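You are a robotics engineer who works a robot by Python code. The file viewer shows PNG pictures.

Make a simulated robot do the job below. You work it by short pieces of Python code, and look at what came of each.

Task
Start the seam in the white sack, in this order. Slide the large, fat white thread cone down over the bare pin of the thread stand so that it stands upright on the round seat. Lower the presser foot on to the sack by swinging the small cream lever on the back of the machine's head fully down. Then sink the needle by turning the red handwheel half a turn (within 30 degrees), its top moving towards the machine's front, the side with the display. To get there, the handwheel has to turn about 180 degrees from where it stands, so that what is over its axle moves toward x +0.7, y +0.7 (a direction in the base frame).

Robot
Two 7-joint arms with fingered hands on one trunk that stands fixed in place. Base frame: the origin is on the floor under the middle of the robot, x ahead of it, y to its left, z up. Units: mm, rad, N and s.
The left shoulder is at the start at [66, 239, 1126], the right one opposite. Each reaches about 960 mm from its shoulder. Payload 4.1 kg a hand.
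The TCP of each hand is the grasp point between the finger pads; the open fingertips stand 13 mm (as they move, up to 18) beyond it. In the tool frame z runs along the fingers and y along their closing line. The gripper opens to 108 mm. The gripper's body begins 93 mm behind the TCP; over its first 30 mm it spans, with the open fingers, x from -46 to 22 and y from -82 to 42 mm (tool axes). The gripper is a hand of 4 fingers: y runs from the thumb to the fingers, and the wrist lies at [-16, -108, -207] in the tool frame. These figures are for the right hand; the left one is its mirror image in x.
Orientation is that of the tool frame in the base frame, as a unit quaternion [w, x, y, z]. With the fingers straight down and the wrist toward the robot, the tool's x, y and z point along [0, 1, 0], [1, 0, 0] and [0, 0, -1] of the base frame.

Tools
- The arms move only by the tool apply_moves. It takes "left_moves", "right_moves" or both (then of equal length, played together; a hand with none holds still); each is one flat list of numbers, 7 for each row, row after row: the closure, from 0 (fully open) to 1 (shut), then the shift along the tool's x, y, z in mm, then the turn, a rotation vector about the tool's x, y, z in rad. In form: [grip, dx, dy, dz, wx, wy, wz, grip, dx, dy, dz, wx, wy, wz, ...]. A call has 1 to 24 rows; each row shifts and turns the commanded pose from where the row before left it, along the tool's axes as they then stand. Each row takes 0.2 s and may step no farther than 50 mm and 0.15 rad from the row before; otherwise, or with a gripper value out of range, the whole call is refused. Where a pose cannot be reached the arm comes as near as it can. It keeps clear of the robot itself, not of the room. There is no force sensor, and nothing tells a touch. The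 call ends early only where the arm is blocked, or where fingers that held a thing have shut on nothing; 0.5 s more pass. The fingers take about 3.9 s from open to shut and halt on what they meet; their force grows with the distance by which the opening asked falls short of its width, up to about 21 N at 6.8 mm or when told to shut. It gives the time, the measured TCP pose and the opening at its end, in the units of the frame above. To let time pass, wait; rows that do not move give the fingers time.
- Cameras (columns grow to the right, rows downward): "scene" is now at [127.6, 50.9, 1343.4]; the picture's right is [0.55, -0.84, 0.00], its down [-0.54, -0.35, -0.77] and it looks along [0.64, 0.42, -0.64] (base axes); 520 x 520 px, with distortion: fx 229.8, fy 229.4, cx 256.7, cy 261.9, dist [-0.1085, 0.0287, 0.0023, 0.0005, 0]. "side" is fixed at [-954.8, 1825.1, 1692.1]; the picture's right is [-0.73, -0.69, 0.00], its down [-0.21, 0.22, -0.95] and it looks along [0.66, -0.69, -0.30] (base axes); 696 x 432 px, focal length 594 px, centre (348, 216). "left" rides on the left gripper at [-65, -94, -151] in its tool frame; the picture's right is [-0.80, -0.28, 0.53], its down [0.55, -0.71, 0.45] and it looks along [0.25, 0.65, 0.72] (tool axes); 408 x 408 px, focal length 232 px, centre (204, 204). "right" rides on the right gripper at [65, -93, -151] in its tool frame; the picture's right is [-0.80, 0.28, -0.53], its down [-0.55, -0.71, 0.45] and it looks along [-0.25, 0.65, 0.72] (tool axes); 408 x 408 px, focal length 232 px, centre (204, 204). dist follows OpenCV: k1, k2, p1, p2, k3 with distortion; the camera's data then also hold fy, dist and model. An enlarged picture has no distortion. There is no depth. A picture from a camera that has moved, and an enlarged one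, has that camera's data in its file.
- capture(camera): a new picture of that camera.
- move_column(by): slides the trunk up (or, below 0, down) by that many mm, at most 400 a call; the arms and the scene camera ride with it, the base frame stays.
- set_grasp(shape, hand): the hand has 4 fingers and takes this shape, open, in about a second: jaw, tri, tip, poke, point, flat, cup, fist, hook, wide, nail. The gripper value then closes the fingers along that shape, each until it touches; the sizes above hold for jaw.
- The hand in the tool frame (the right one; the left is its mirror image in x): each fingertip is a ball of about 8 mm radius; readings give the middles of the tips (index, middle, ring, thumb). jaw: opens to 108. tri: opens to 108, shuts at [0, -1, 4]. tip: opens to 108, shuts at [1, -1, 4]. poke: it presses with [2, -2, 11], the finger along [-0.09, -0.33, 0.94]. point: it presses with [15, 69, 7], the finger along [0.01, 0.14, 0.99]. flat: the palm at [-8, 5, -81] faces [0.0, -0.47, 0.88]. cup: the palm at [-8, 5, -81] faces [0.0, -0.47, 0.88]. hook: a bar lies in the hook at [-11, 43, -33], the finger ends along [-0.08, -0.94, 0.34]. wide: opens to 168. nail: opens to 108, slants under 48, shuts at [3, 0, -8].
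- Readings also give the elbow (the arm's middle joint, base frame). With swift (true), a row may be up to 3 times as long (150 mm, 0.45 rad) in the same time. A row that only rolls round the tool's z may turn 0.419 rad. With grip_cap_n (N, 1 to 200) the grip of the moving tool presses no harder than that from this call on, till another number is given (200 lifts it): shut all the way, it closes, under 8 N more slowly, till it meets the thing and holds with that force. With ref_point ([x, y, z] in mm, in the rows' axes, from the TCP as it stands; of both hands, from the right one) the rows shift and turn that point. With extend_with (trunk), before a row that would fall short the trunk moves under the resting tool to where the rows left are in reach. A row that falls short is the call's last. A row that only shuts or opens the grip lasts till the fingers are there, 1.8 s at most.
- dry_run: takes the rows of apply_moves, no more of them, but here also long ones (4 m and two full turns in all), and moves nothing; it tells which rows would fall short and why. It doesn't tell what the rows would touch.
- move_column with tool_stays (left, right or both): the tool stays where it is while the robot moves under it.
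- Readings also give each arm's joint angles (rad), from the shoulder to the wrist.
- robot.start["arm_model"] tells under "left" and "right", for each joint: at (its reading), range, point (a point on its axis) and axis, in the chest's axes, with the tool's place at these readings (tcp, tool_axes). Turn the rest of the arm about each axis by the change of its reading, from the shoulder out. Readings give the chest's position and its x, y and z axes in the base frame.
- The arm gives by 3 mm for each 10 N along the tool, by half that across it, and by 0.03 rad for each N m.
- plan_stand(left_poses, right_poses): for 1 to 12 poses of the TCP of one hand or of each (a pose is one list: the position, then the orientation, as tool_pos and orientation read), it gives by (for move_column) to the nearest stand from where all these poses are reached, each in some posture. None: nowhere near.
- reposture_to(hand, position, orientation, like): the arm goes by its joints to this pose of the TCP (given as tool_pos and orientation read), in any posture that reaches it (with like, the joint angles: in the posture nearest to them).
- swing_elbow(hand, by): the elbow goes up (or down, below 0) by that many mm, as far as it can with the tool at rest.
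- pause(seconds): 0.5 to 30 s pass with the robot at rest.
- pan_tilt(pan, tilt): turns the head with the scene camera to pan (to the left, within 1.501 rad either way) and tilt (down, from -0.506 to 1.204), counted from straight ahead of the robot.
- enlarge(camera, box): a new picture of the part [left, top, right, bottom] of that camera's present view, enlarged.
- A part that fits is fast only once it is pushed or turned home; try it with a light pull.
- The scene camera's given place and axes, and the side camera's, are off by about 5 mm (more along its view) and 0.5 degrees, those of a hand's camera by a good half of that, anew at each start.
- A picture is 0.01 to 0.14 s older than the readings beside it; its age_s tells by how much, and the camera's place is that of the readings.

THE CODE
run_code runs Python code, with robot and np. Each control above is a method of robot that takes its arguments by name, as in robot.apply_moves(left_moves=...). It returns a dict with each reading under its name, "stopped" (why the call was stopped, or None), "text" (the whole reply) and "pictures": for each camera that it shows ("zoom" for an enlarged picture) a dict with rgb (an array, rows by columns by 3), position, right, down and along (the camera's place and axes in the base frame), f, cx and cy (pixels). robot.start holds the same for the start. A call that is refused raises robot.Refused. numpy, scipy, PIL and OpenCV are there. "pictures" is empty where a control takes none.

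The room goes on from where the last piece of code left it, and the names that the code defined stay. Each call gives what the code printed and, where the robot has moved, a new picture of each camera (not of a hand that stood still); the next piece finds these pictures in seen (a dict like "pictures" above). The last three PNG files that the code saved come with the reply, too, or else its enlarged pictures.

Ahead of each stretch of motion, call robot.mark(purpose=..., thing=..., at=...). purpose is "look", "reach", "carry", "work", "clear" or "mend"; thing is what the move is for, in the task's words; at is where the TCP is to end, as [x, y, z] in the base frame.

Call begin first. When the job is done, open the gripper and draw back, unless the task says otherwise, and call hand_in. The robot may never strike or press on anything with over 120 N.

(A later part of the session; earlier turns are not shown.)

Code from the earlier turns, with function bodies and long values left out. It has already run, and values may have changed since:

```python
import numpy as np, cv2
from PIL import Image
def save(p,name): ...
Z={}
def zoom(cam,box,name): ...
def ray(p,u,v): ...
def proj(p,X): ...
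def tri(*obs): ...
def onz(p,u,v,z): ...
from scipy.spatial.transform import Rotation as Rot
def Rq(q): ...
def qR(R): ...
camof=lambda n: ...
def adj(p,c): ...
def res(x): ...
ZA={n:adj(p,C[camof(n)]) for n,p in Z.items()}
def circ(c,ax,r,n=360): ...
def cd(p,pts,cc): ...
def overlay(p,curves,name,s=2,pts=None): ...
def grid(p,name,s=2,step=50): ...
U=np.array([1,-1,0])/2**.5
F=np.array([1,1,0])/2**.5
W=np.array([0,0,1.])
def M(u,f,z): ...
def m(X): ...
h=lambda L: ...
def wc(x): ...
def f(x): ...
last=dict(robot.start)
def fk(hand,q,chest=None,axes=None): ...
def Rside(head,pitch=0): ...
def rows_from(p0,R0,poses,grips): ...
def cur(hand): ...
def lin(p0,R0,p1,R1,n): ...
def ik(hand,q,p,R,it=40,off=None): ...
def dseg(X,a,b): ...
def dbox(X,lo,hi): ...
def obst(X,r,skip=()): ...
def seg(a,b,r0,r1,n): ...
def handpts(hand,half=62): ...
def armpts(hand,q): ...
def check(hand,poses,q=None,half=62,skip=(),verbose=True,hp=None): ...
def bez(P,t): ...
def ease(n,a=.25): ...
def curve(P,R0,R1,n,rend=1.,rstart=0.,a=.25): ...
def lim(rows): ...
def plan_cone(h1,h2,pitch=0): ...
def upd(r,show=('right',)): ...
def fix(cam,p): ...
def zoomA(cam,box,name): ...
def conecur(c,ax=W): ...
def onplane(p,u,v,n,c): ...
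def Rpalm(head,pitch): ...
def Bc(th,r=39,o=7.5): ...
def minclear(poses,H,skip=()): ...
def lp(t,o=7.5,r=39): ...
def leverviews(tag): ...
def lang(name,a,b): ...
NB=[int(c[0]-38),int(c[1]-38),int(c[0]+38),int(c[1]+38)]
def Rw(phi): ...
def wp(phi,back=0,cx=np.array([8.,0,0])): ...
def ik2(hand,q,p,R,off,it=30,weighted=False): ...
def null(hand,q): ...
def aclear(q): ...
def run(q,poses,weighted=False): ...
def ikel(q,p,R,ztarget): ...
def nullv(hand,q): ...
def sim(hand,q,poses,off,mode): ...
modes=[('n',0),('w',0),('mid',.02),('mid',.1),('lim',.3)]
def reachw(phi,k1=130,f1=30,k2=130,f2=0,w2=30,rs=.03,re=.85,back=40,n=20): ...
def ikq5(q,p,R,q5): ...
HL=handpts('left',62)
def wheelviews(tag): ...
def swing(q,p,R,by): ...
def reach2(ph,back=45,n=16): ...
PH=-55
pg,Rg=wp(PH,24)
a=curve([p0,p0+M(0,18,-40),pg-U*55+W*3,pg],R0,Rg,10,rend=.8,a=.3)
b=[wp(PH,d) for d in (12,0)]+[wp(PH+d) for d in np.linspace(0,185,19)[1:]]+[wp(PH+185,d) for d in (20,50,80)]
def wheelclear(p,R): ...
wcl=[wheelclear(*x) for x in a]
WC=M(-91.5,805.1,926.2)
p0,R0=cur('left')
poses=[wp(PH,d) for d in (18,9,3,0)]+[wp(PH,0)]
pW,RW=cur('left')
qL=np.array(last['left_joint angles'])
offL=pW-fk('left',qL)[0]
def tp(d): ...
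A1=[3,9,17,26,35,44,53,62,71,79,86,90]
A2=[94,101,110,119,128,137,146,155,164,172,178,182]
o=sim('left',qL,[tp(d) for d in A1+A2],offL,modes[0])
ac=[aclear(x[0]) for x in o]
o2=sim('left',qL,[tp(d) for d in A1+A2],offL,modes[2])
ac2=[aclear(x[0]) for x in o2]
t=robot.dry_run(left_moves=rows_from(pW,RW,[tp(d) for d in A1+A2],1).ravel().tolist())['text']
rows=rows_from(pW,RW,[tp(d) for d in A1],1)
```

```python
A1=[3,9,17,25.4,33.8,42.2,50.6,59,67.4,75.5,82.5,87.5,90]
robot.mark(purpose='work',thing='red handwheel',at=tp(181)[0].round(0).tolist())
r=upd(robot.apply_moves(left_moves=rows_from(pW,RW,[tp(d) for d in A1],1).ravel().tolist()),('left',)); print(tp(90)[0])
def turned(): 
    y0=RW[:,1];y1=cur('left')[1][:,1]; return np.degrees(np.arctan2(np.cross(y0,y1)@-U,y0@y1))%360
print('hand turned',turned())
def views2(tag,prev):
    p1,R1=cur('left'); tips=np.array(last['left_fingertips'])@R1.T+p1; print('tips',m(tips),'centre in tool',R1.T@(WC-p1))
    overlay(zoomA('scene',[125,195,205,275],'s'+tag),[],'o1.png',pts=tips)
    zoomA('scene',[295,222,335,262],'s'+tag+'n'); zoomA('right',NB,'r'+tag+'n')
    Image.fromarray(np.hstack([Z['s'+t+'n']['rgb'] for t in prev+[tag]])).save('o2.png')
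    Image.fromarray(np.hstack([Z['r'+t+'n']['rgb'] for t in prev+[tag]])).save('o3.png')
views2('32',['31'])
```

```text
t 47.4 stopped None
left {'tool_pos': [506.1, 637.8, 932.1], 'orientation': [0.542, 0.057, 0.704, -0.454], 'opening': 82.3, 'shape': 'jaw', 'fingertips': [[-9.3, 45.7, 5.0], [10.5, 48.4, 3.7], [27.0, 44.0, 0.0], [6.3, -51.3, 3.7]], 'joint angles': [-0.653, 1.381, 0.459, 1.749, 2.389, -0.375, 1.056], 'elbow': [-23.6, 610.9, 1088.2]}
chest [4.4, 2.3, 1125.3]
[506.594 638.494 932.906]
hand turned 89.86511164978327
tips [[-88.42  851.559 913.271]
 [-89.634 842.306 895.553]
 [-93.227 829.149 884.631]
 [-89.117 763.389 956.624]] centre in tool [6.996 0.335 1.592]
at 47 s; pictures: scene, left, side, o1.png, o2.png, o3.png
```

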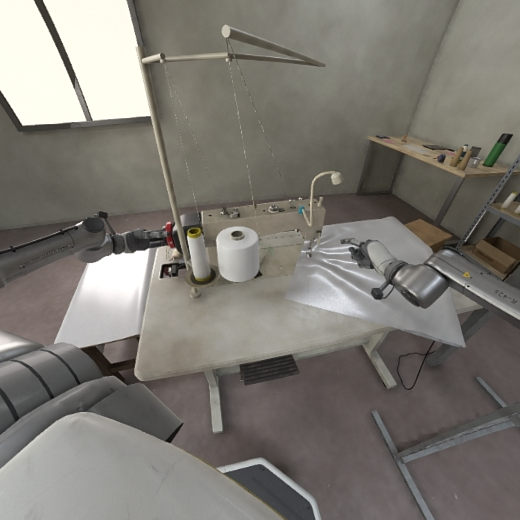

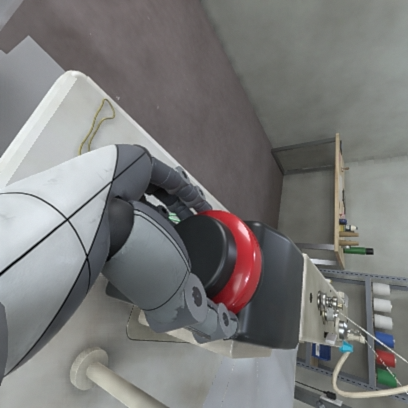

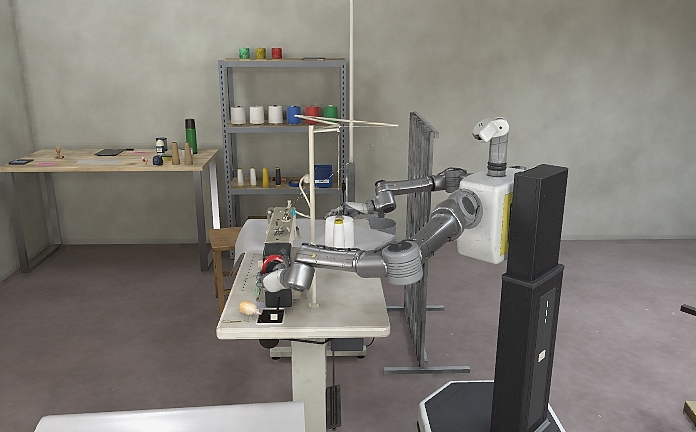

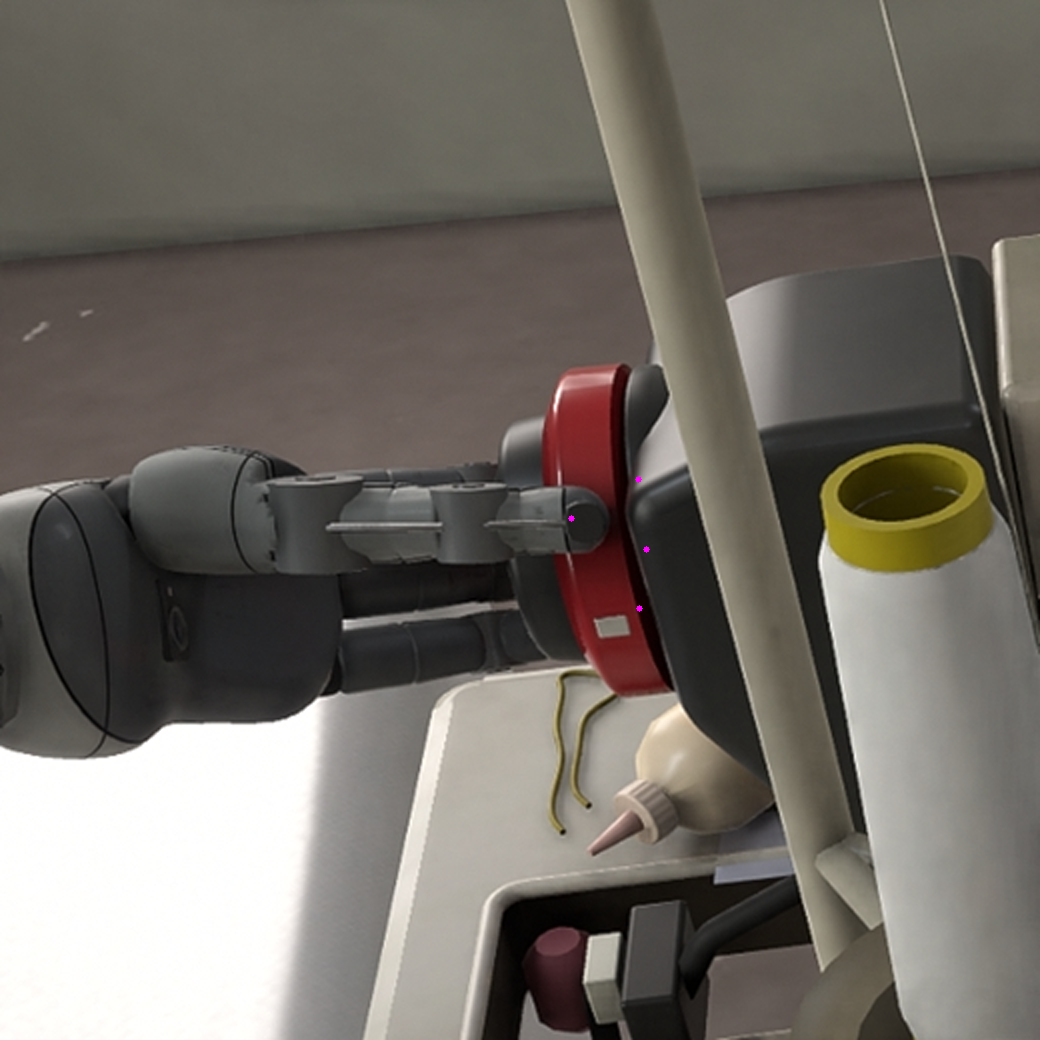

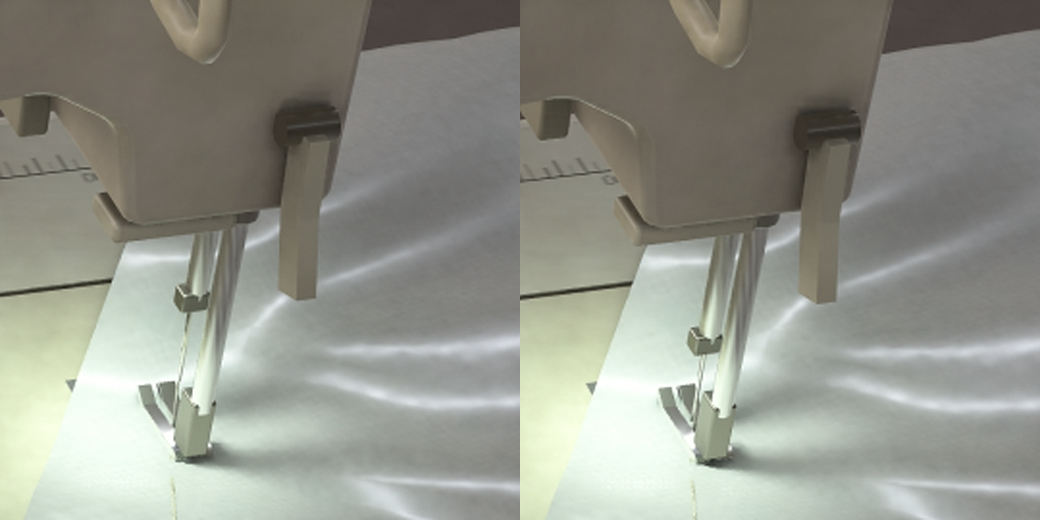

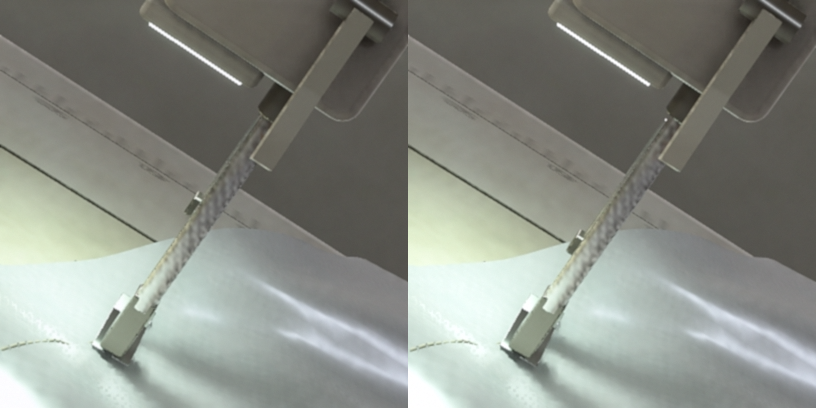

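```python
def markang(p,u,v):
    t=np.radians(np.arange(0,360,.25)); best=None
    vis=lambda a:np.array([(-W*np.cos(x)-F*np.sin(x)) for x in a])
    N=vis(t)
    for uu in np.arange(-94,-79,1.):
        X=M(uu,805.1,925.5)+44.6*N; d=np.linalg.norm(proj(p,X)-[u,v],axis=1)+1e3*(np.sum(N*(p['position']-X),1)<0); i=d.argmin()
        if best is None or d[i]<best[0]: best=(d[i],np.degrees(t[i]),uu)
    return best
print('mark from bottom',markang(ZA['s32'],306,313))
A2=[92.5,97.5,104.5,112.5,121,129.4,137.8,146.2,154.6,163,171,177,180.5]
rows=rows_from(*tp(90),[tp(d) for d in A2],1); t=robot.dry_run(left_moves=rows.ravel().tolist())['text']; print(t,lim(rows))
if t.startswith('every'):
    r=upd(robot.apply_moves(left_moves=rows.ravel().tolist()),('left',)); print(tp(180.5)[0])
print('hand turned',turned())
views2('33',['31','32'])
```

```text
mark from bottom (np.float64(0.9325549518313463), np.float64(89.75), np.float64(-87.0))
every row is in reach
left fingertips at the last pose, as now bent (base frame): [[499.0, 623.0, 880.0], [486.0, 611.0, 888.0], [475.0, 606.0, 902.0], [528.0, 655.0, 967.0]] (np.float64(1.2), np.float64(0.148))
t 50.5 stopped None
left {'tool_pos': [507.4, 638.3, 922.5], 'orientation': [-0.058, 0.459, -0.539, 0.704], 'opening': 82.2, 'shape': 'jaw', 'fingertips': [[-7.9, 46.2, 3.9], [10.4, 49.1, 3.7], [28.1, 44.4, 0.2], [6.2, -49.4, 2.5]], 'joint angles': [0.131, 1.457, -0.077, 1.072, 2.506, -1.632, 2.253], 'elbow': [123.6, 616.6, 1083.0]}
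chest [2.0, 2.3, 1124.7]
[508.055 639.955 921.542]
hand turned 180.25009128257557
tips [[-88.708 789.591 880.366]
 [-88.853 773.039 888.692]
 [-92.296 761.401 902.847]
 [-90.016 833.935 966.226]] centre in tool [ 6.249 -0.068  1.041]
at 50 s; pictures: scene, left, side, o1.png, o2.png, o3.png
```

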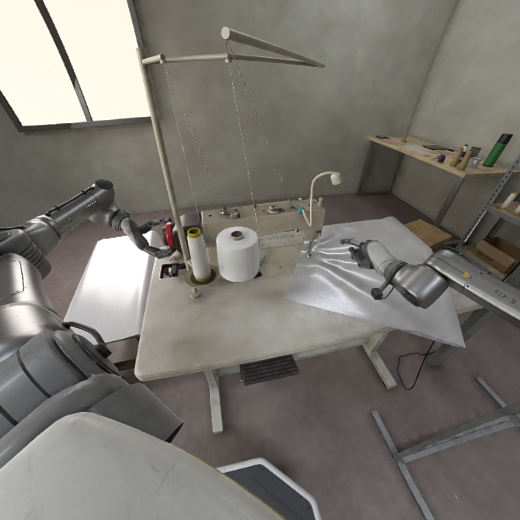

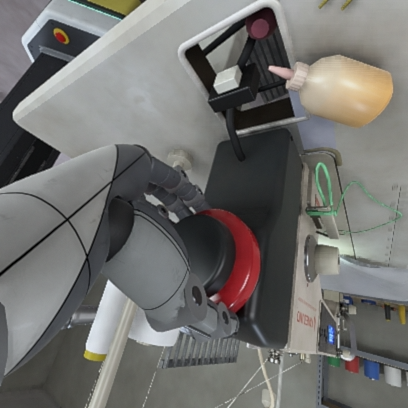

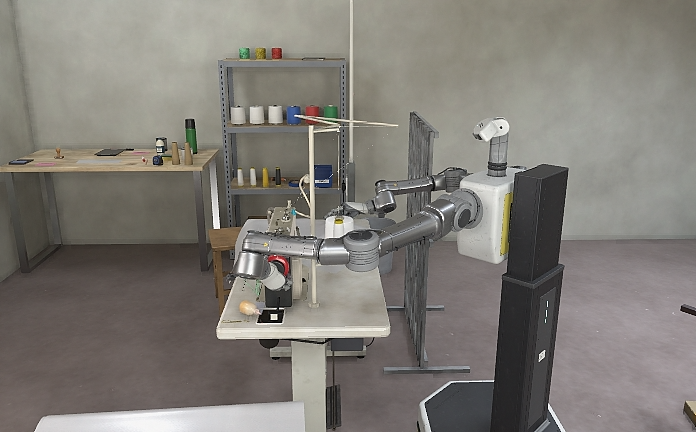

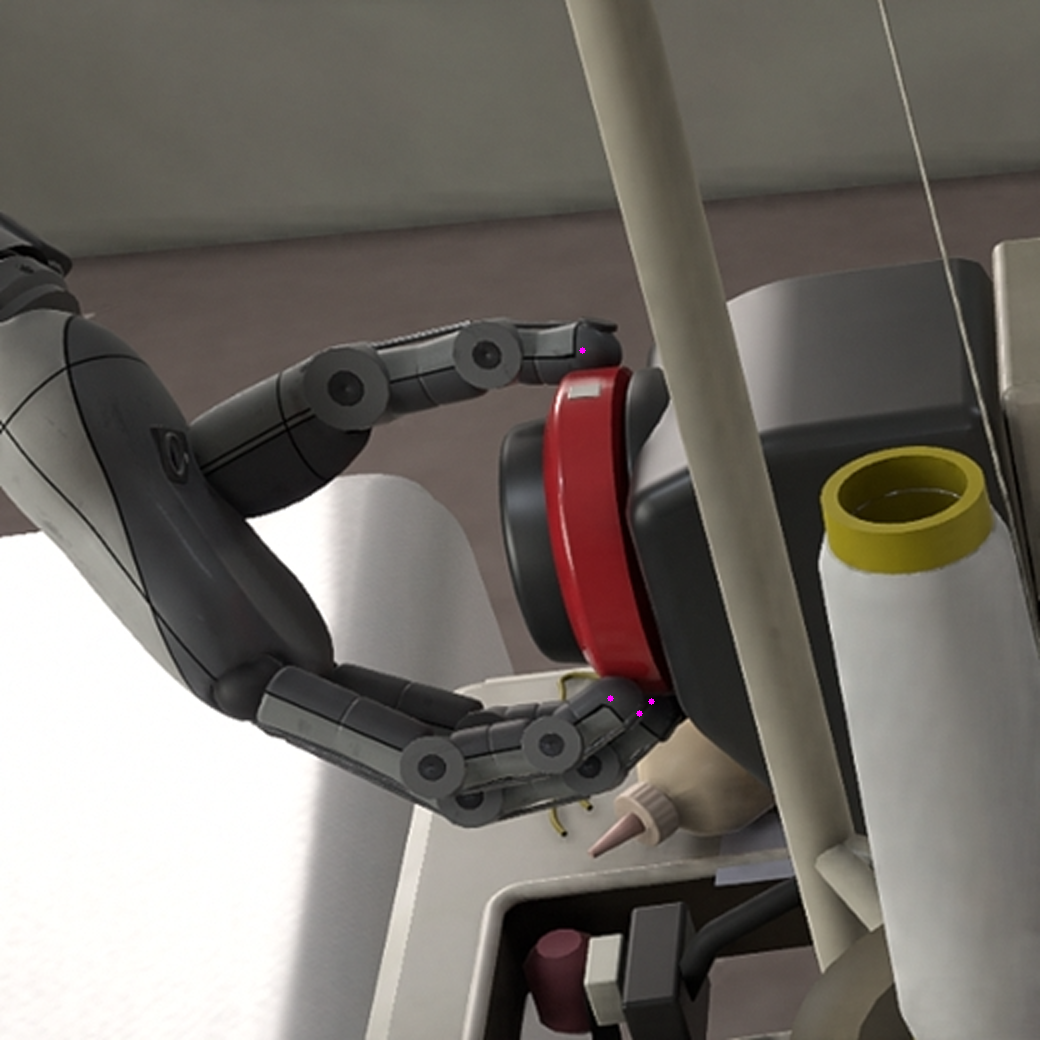

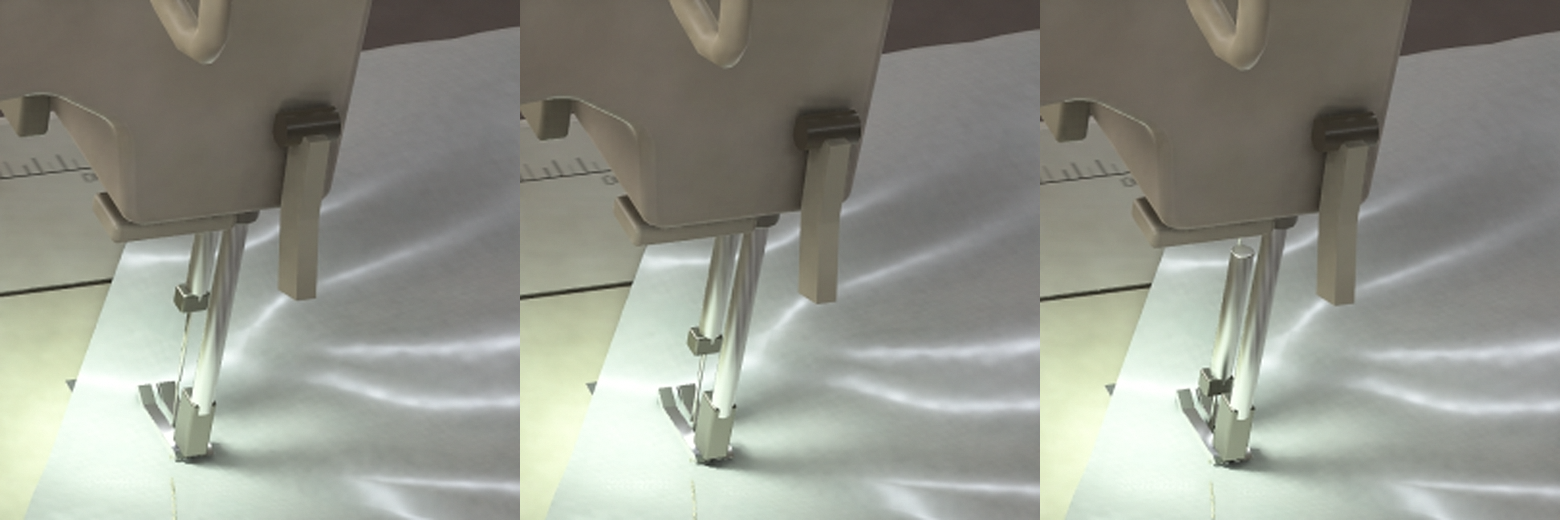

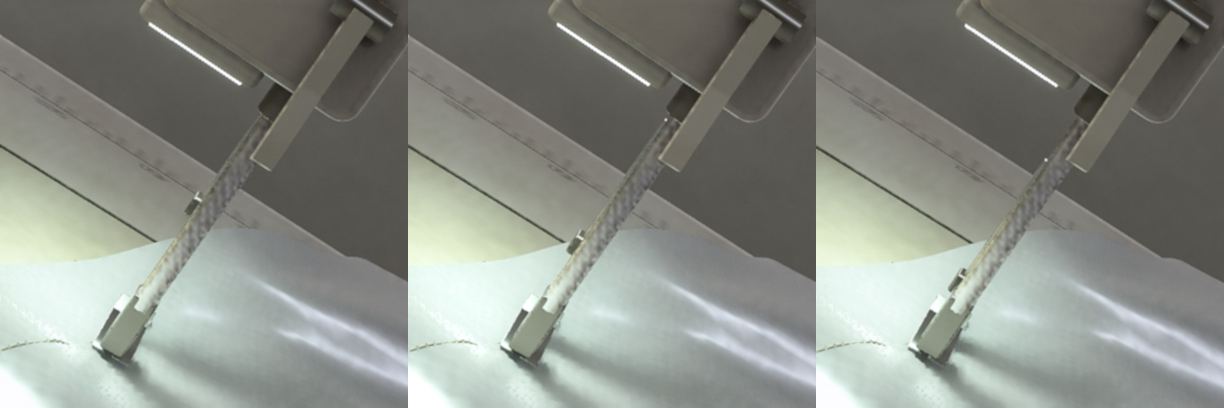

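```python
print('mark',markang(ZA['s33'],292,195))
p0,R0=cur('left'); qL=np.array(last['left_joint angles']); offL=p0-fk('left',qL)[0]
pe=p0+M(-115,-45,30)
poses=[(p0,R0)]+curve([p0,p0-U*50,p0-U*85,pe],R0,R0,8,a=.35)
o=sim('left',qL,poses,offL,modes[0]); print([aclear(x[0]) for x in o],max(x[1] for x in o),[wheelclear(*x) for x in poses],[round(minclear([x],HL)) for x in poses])
rows=rows_from(p0,R0,poses,0); t=robot.dry_run(left_moves=rows.ravel().tolist())['text']; print(t,lim(rows))
if t.startswith('every'):
    robot.mark(purpose='clear',thing='red handwheel',at=pe.round(0).tolist())
    r=upd(robot.apply_moves(left_moves=rows.ravel().tolist()),('left','right'))
grid(zoomA('scene',[150,165,350,365],'s40'),'o1.png')
zoomA('scene',[125,195,205,275],'s41'); zoomA('scene',[295,222,335,262],'s41n')
Image.fromarray(np.hstack([Z['s41']['rgb'],Z['s41n']['rgb']])).save('o2.png')
grid(zoomA('side',[220,190,400,340],'d41'),'o3.png')
```

```text
mark (np.float64(0.9438589674834846), np.float64(181.0), np.float64(-87.0))
[166, 172, 186, 208, 233, 255, 272, 281, 284] 0.00016604795947600795 [7, 7, 12, 25, 43, 62, 77, 86, 90] [4, 10, 24, 46, 71, 92, 108, 117, 120]
every row is in reach
left fingertips at the last pose, as now bent (base frame): [[385.0, 673.0, 908.0], [372.0, 661.0, 917.0], [361.0, 655.0, 931.0], [415.0, 705.0, 995.0]] (np.float64(25.1), np.float64(0.0))
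t 54.2 stopped None
left {'tool_pos': [395.4, 691.6, 952.1], 'orientation': [-0.059, 0.458, -0.539, 0.704], 'opening': 104.0, 'shape': 'jaw', 'fingertips': [[-9.0, 60.1, 4.5], [10.2, 61.1, 3.7], [27.5, 63.2, -0.3], [7.3, -61.0, 2.8]], 'joint angles': [-0.33, 1.555, 0.257, 1.037, 2.635, -1.77, 2.126], 'elbow': [56.6, 623.4, 1122.1]}
right {'tool_pos': [743.3, 89.7, 892.5], 'orientation': [0.117, 0.349, 0.88, 0.301], 'opening': 103.7, 'shape': 'point', 'fingertips': [[14.4, 66.9, 0.2], [-10.9, -7.5, -60.0], [-27.1, -9.6, -67.9], [11.0, 35.0, -28.8]], 'joint angles': [1.243, 0.641, -1.215, 1.415, -2.482, 0.258, -2.381], 'elbow': [447.5, -362.1, 1064.8]}
chest [3.0, 2.9, 1124.9]
at 54 s; pictures: scene, left, side, o1.png, o2.png, o3.png
```

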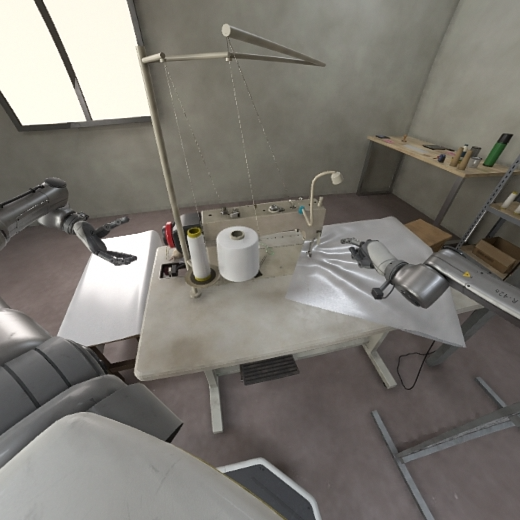

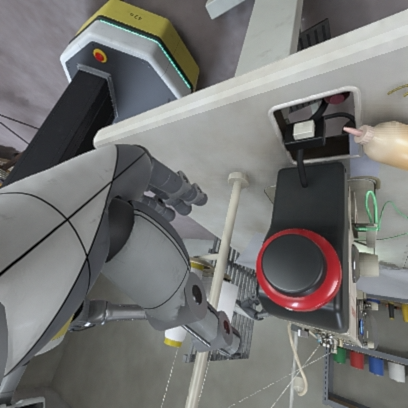

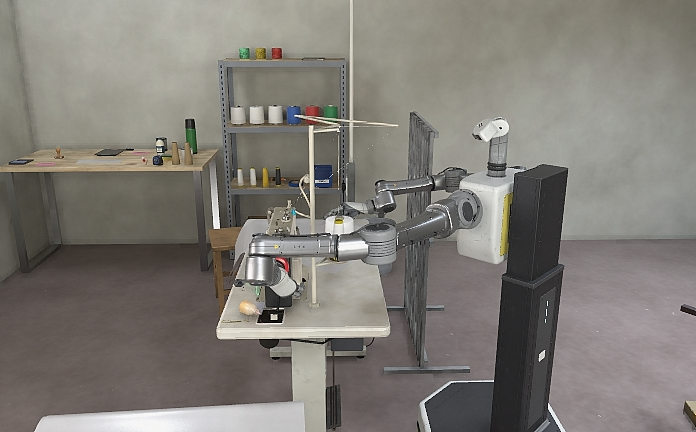

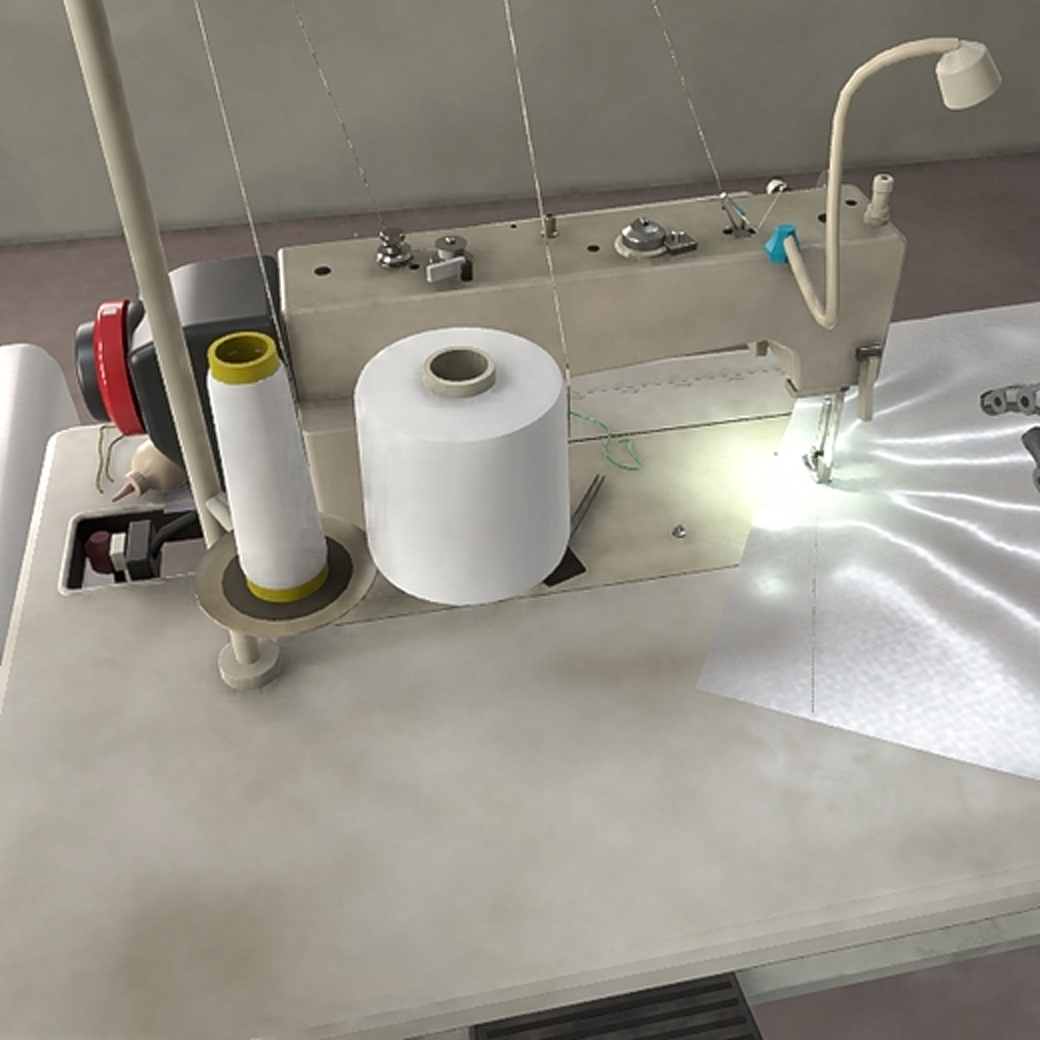

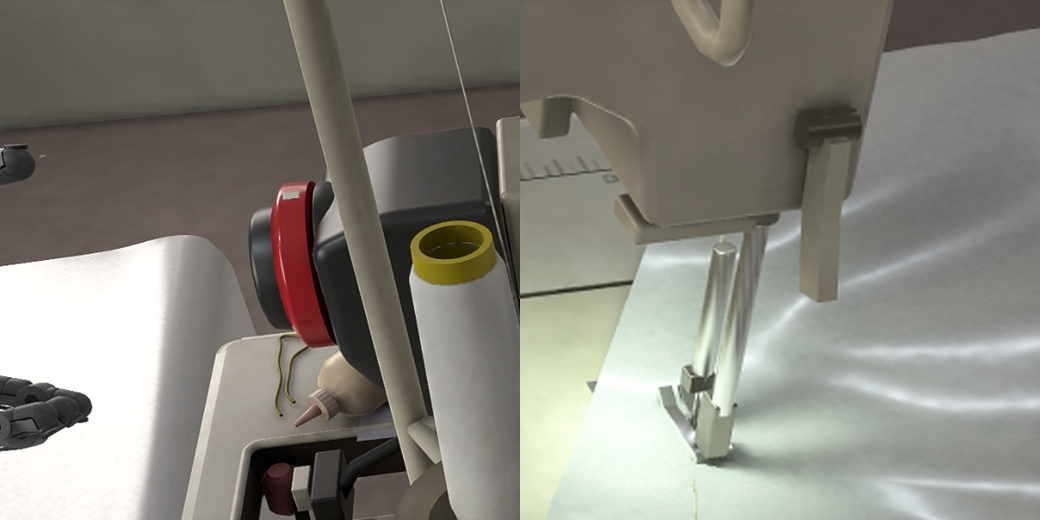

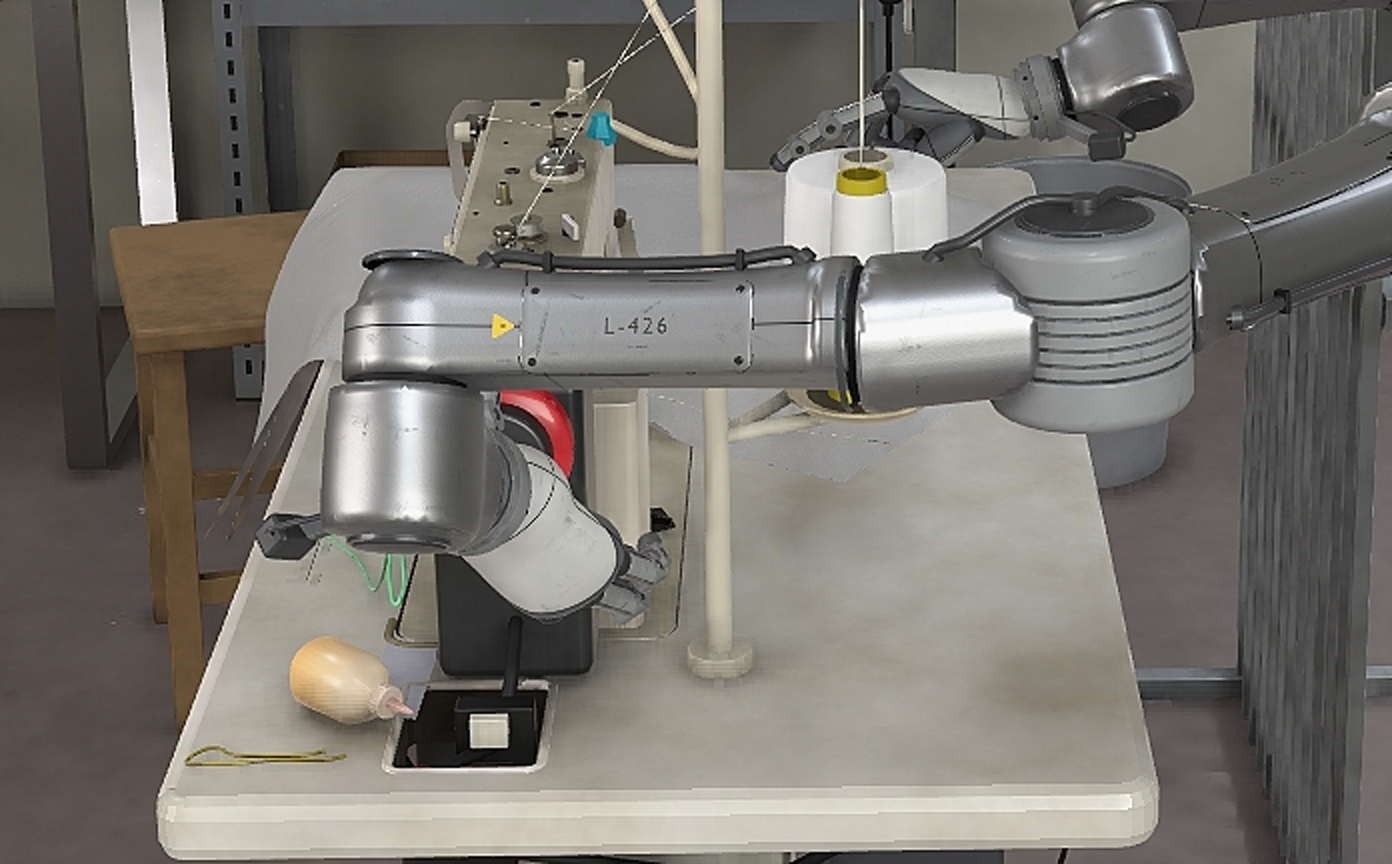

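Request:
hand_in()

```text
Handed in.
```

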